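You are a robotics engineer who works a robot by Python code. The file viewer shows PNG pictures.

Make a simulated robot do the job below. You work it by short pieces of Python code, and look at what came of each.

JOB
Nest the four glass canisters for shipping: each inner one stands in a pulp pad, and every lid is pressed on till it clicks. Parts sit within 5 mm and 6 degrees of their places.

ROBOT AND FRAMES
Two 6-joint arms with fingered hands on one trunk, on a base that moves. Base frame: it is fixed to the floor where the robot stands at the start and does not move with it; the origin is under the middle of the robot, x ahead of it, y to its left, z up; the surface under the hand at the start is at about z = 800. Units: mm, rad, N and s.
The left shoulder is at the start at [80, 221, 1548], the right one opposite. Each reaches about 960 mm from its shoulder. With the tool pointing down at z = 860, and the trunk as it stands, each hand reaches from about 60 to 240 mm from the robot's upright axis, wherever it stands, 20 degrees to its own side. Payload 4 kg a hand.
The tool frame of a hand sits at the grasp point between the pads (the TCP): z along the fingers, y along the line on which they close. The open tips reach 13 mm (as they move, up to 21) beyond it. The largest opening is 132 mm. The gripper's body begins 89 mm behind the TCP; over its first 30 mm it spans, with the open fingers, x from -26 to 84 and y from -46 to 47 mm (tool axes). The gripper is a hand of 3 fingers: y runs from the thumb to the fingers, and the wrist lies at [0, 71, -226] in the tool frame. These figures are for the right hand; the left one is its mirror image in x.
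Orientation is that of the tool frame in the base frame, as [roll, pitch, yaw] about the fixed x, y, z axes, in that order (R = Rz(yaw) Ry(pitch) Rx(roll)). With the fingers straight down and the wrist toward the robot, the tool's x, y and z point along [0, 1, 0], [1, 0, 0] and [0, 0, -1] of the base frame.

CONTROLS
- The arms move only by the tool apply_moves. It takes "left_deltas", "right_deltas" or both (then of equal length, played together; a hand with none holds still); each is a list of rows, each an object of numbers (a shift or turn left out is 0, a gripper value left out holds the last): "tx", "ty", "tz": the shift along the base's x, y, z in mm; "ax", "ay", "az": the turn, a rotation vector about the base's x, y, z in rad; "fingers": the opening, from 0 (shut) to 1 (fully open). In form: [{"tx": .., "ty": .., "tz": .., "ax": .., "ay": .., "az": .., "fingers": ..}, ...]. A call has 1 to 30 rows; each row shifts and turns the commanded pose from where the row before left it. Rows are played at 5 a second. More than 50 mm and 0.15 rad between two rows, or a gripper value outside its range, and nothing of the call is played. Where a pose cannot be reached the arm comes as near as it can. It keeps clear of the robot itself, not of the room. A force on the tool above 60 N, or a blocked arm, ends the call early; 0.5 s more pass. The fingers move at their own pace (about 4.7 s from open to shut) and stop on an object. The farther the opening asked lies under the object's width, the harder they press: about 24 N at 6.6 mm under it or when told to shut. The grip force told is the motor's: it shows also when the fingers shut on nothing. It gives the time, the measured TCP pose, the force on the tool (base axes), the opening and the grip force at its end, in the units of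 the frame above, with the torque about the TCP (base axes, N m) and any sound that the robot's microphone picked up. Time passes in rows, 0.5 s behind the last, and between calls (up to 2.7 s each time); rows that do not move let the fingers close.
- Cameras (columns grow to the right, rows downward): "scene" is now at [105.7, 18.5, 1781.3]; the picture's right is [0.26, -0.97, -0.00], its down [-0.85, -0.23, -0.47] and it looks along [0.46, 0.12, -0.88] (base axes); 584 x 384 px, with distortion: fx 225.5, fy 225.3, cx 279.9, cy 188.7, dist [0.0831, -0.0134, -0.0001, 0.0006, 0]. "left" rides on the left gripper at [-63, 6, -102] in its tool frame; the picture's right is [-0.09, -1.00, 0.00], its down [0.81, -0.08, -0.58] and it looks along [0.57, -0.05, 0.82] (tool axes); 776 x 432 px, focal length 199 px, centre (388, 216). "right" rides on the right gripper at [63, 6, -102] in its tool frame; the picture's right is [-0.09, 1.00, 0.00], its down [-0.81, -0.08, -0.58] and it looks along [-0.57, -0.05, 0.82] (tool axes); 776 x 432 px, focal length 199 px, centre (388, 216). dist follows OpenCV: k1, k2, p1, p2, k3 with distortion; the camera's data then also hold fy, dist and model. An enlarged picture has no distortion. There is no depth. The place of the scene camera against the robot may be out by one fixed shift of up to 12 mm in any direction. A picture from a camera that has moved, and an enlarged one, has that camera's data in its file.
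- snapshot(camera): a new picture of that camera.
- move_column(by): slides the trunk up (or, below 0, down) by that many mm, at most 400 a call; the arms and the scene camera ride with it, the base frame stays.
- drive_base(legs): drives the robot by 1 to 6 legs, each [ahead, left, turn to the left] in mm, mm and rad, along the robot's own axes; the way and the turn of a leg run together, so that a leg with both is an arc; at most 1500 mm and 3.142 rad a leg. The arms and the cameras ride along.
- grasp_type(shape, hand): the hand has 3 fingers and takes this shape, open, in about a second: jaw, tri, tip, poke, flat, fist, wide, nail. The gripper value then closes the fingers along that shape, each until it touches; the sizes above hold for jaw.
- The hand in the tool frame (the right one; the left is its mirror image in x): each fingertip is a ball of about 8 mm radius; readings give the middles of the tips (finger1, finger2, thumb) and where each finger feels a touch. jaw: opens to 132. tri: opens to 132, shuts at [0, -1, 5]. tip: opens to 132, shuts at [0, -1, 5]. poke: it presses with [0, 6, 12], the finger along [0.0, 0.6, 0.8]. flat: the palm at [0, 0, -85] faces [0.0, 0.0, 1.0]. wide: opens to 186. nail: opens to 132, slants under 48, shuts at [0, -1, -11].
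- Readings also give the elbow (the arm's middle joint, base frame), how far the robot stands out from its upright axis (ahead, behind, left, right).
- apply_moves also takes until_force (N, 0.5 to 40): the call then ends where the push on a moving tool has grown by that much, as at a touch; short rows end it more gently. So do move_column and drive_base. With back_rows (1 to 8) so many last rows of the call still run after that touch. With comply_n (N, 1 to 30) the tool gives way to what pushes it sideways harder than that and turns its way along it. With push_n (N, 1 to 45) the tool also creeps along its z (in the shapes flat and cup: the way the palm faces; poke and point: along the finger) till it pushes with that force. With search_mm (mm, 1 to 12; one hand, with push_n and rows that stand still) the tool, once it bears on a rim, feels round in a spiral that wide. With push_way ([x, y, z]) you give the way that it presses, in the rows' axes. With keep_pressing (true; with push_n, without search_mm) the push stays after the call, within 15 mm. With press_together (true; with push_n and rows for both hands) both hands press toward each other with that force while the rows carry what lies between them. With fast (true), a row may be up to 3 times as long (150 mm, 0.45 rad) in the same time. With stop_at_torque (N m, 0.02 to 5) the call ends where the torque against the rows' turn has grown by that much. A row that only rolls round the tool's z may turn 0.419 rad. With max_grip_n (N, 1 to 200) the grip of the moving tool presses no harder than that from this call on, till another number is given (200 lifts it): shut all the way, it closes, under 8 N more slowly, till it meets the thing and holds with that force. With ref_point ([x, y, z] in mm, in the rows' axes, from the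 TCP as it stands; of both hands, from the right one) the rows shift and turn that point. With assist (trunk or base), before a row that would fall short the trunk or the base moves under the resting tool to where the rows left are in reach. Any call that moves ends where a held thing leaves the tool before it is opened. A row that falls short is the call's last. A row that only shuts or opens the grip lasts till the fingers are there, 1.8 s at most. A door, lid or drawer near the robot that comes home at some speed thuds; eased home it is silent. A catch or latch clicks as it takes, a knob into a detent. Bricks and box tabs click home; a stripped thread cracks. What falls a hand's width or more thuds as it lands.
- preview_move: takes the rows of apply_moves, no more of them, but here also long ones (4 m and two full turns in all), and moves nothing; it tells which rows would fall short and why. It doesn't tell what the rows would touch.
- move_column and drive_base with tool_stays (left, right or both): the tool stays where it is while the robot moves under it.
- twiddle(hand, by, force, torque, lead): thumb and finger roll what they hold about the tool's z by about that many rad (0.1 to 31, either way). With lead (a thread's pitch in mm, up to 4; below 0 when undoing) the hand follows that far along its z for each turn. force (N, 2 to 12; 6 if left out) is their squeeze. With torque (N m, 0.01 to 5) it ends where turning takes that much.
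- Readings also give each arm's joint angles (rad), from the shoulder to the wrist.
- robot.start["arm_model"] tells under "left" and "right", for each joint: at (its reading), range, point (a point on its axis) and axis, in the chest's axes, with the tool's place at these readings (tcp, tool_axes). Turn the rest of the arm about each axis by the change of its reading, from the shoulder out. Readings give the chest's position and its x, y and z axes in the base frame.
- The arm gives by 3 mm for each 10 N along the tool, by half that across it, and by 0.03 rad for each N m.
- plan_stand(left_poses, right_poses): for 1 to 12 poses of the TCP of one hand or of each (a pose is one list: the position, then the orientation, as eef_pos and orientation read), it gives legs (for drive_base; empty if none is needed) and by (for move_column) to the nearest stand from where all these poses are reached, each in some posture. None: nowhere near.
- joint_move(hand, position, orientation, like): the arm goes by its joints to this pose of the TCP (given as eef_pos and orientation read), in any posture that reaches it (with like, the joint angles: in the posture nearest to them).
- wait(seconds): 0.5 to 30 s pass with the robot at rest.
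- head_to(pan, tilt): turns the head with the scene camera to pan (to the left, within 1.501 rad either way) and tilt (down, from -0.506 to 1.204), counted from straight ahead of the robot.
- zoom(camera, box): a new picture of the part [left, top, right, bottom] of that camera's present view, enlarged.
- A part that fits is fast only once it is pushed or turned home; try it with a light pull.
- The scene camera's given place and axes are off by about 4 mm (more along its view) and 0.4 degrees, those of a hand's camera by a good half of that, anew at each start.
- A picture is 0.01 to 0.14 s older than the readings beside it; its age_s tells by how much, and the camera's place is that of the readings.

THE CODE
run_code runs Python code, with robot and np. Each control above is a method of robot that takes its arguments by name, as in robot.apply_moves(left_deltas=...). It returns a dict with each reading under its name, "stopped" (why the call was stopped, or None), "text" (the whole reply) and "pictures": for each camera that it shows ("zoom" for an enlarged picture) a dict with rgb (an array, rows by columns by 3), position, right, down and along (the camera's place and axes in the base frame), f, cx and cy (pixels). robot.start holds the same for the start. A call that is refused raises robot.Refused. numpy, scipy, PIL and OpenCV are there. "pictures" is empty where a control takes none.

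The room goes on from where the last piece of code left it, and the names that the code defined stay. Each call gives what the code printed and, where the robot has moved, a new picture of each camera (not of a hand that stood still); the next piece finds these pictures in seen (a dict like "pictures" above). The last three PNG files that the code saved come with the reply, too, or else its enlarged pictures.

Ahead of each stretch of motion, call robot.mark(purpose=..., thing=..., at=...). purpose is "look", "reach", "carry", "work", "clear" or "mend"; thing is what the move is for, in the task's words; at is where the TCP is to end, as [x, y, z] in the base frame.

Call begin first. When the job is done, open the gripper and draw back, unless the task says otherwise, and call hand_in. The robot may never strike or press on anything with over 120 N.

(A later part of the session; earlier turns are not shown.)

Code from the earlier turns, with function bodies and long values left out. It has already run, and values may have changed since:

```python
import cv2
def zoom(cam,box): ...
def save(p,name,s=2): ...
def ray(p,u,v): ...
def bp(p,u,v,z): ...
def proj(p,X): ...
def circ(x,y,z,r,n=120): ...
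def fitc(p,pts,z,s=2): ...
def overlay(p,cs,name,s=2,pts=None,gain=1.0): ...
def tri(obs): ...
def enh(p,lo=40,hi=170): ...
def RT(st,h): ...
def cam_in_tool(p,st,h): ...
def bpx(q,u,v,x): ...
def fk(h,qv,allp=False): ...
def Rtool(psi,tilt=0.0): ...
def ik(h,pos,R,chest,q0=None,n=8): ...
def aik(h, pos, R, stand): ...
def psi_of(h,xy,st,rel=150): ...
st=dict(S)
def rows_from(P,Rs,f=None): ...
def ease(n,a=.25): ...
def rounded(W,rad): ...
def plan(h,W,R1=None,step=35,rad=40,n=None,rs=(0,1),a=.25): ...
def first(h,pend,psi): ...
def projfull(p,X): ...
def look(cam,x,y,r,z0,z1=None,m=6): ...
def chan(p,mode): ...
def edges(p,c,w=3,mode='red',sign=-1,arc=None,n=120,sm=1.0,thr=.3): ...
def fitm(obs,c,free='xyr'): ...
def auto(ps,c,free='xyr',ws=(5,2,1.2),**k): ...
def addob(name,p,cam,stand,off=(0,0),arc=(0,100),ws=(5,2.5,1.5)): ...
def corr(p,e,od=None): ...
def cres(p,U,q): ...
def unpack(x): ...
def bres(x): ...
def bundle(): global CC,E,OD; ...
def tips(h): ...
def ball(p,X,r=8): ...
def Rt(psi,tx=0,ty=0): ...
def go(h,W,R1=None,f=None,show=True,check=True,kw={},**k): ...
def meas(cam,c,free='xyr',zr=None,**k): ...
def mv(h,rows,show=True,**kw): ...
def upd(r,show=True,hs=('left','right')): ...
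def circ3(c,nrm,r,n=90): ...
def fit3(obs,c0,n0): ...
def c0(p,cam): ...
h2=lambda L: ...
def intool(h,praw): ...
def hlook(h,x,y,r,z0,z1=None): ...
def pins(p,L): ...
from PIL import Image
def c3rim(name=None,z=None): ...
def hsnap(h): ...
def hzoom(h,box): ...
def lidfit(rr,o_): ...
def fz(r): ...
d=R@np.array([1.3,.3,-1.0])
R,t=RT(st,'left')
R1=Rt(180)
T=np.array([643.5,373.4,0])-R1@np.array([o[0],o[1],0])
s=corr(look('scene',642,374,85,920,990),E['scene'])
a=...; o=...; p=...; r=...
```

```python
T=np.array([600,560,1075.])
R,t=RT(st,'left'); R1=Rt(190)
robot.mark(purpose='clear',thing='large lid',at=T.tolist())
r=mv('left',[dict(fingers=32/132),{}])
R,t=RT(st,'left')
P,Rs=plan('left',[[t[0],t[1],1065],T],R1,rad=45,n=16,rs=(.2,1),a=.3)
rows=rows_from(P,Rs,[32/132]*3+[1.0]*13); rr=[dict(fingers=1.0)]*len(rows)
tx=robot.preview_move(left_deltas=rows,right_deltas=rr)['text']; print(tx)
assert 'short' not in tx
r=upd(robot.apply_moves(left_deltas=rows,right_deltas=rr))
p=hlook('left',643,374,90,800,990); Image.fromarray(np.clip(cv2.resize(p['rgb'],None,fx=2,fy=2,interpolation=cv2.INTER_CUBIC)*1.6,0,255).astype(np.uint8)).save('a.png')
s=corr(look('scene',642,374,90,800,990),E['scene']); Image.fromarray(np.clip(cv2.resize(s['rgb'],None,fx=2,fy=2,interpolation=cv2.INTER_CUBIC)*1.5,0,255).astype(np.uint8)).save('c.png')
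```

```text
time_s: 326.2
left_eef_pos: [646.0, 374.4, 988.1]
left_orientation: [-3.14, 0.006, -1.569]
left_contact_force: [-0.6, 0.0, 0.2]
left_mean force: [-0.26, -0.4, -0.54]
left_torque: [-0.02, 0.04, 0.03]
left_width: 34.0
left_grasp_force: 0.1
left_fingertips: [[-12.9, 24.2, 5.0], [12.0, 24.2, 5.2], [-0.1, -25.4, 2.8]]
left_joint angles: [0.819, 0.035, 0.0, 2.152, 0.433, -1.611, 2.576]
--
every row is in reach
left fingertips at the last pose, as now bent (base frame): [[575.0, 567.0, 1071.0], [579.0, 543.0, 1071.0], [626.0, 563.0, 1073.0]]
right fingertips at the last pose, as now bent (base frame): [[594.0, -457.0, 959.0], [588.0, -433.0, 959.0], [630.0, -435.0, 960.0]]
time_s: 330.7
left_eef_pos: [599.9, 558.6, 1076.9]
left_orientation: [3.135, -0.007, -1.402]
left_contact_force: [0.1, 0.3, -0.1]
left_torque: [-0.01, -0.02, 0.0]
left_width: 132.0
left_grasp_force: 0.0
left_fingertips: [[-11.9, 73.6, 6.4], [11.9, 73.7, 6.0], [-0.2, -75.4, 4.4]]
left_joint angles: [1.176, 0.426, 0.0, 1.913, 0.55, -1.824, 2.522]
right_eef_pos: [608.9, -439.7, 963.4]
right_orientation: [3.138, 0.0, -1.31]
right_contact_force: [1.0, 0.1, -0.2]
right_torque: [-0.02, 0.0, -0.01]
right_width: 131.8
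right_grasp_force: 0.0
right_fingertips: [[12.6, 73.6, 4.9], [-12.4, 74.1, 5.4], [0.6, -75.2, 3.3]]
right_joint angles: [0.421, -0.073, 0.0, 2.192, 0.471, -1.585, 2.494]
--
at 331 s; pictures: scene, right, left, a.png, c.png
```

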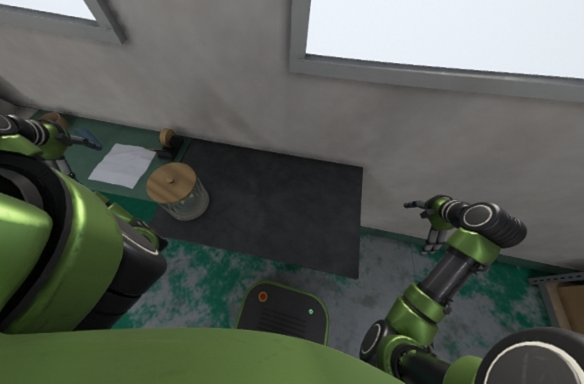

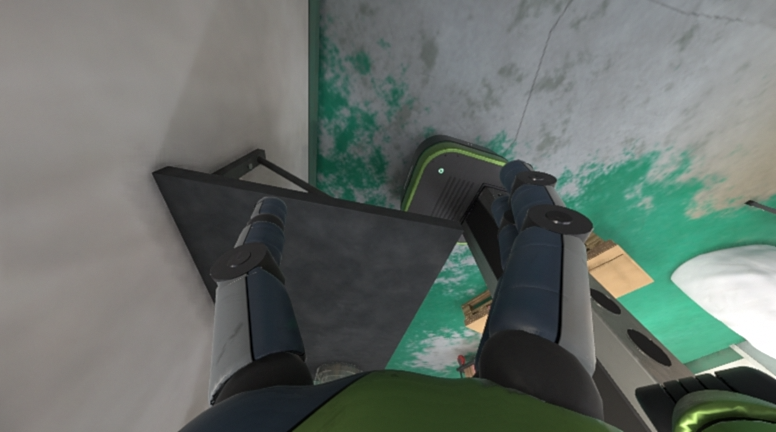

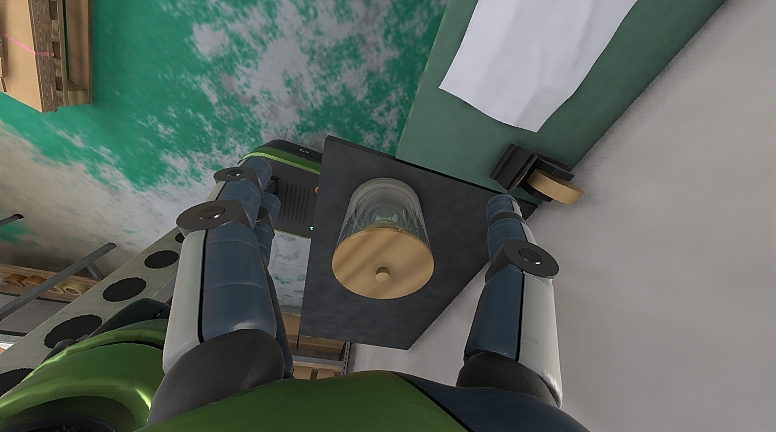

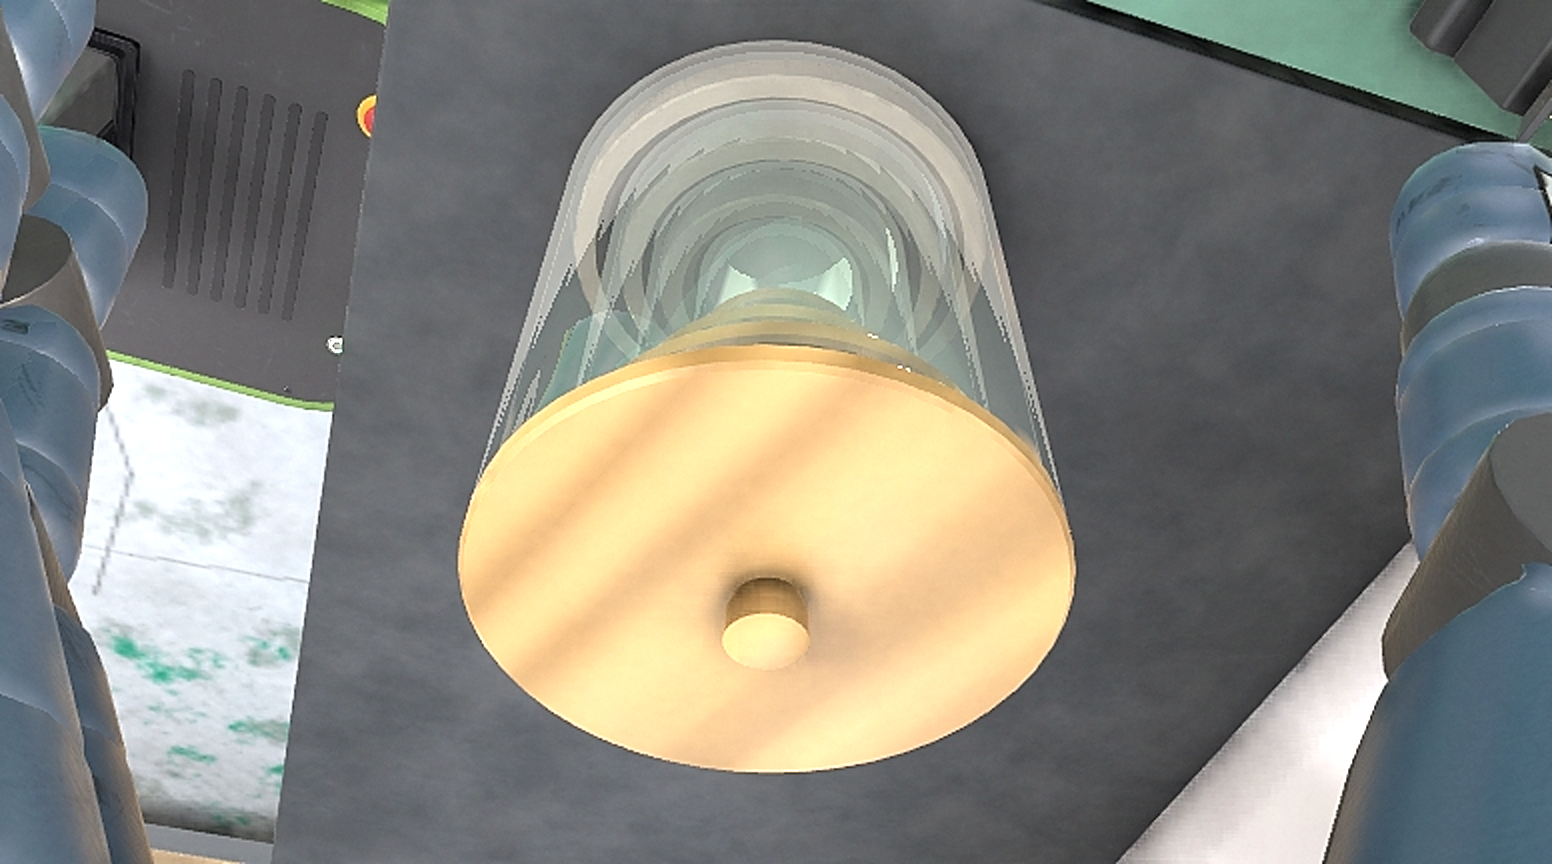

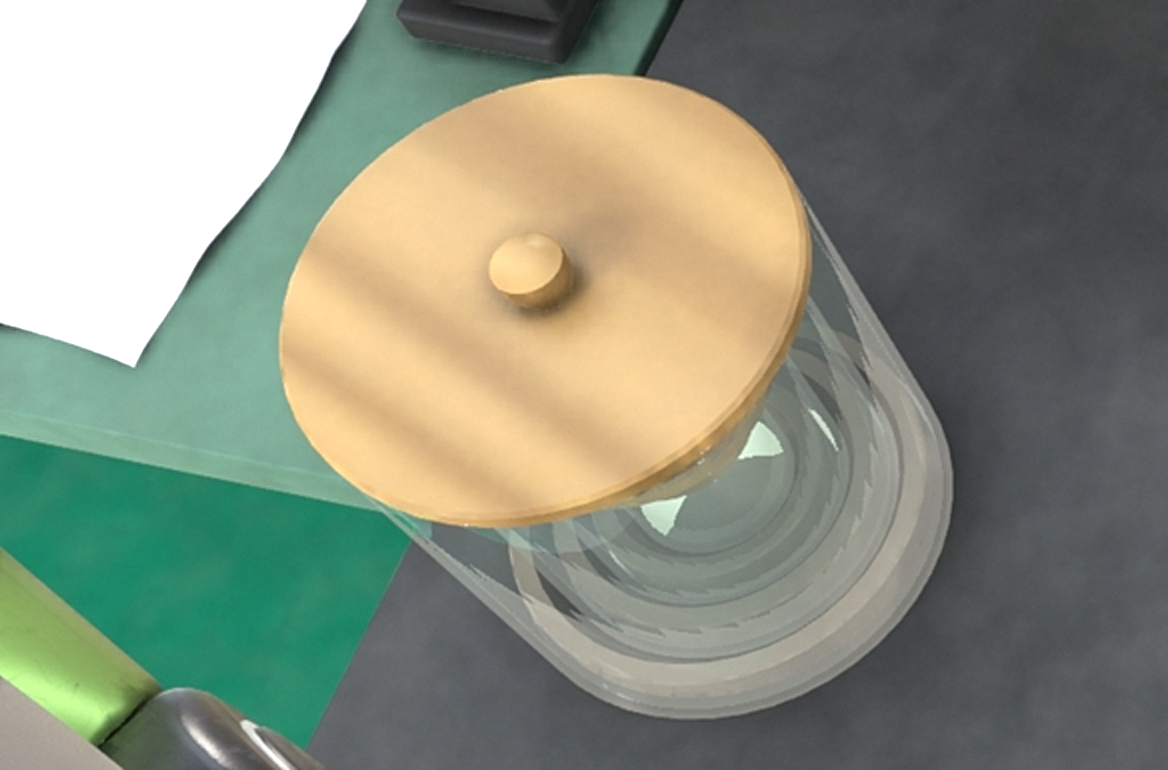

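```python
l4=auto(p,[643.3,373.8,971.3,80.2],free='xy',arc=(0,95),mode='warm'); print(l4)
q=hzoom('left',[335,172,435,250])
x,y=l4[:2]
cs=[[x,y,965.3,80.2],[x+2.7,y+.5,928,59.5],[x+2,y,897,42.5],[x+2,y,866,25.6],[x+2,y,827.6,29.3],[x+2,y,818.4,46.2],[x+2.7,y+.5,809.2,63.1],[x,y,800,80]]
def near(c):
    X=circ(*c,n=90); v=q['position'][:2]-np.array(c[:2]); v/=np.linalg.norm(v); return X[((X[:,:2]-c[:2])@v)>0.1*c[3]]
overlay(q,[near(c) for c in cs],'a.png',gain=1.9)
```

```text
[642.57 373.89 971.3   80.2    0.3 ]
at 331 s; pictures: a.png
```

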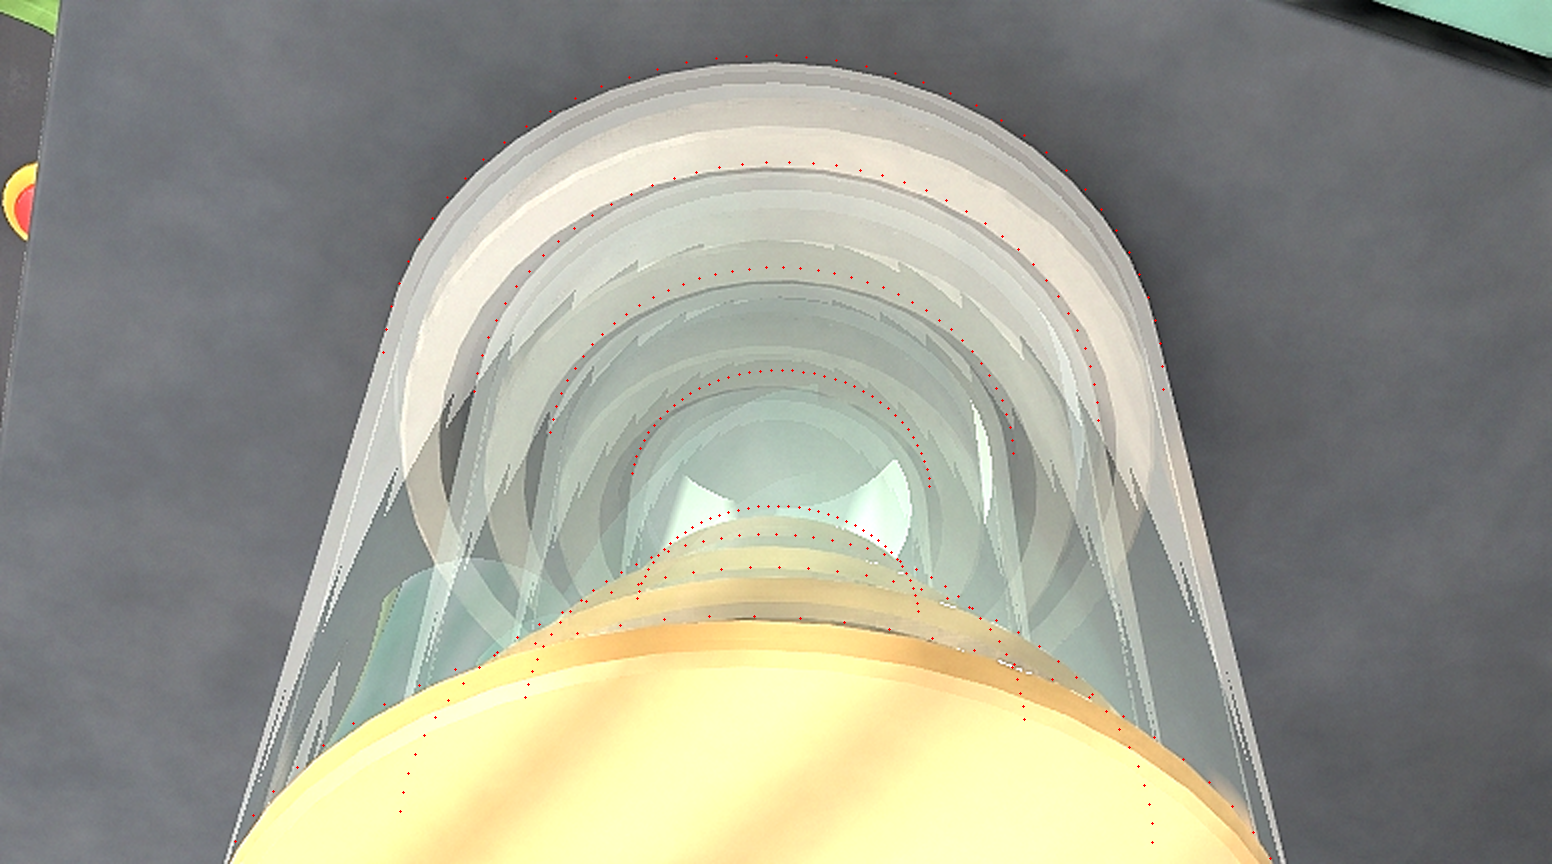

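Request:
hand_in()

```text
Handed in.
```

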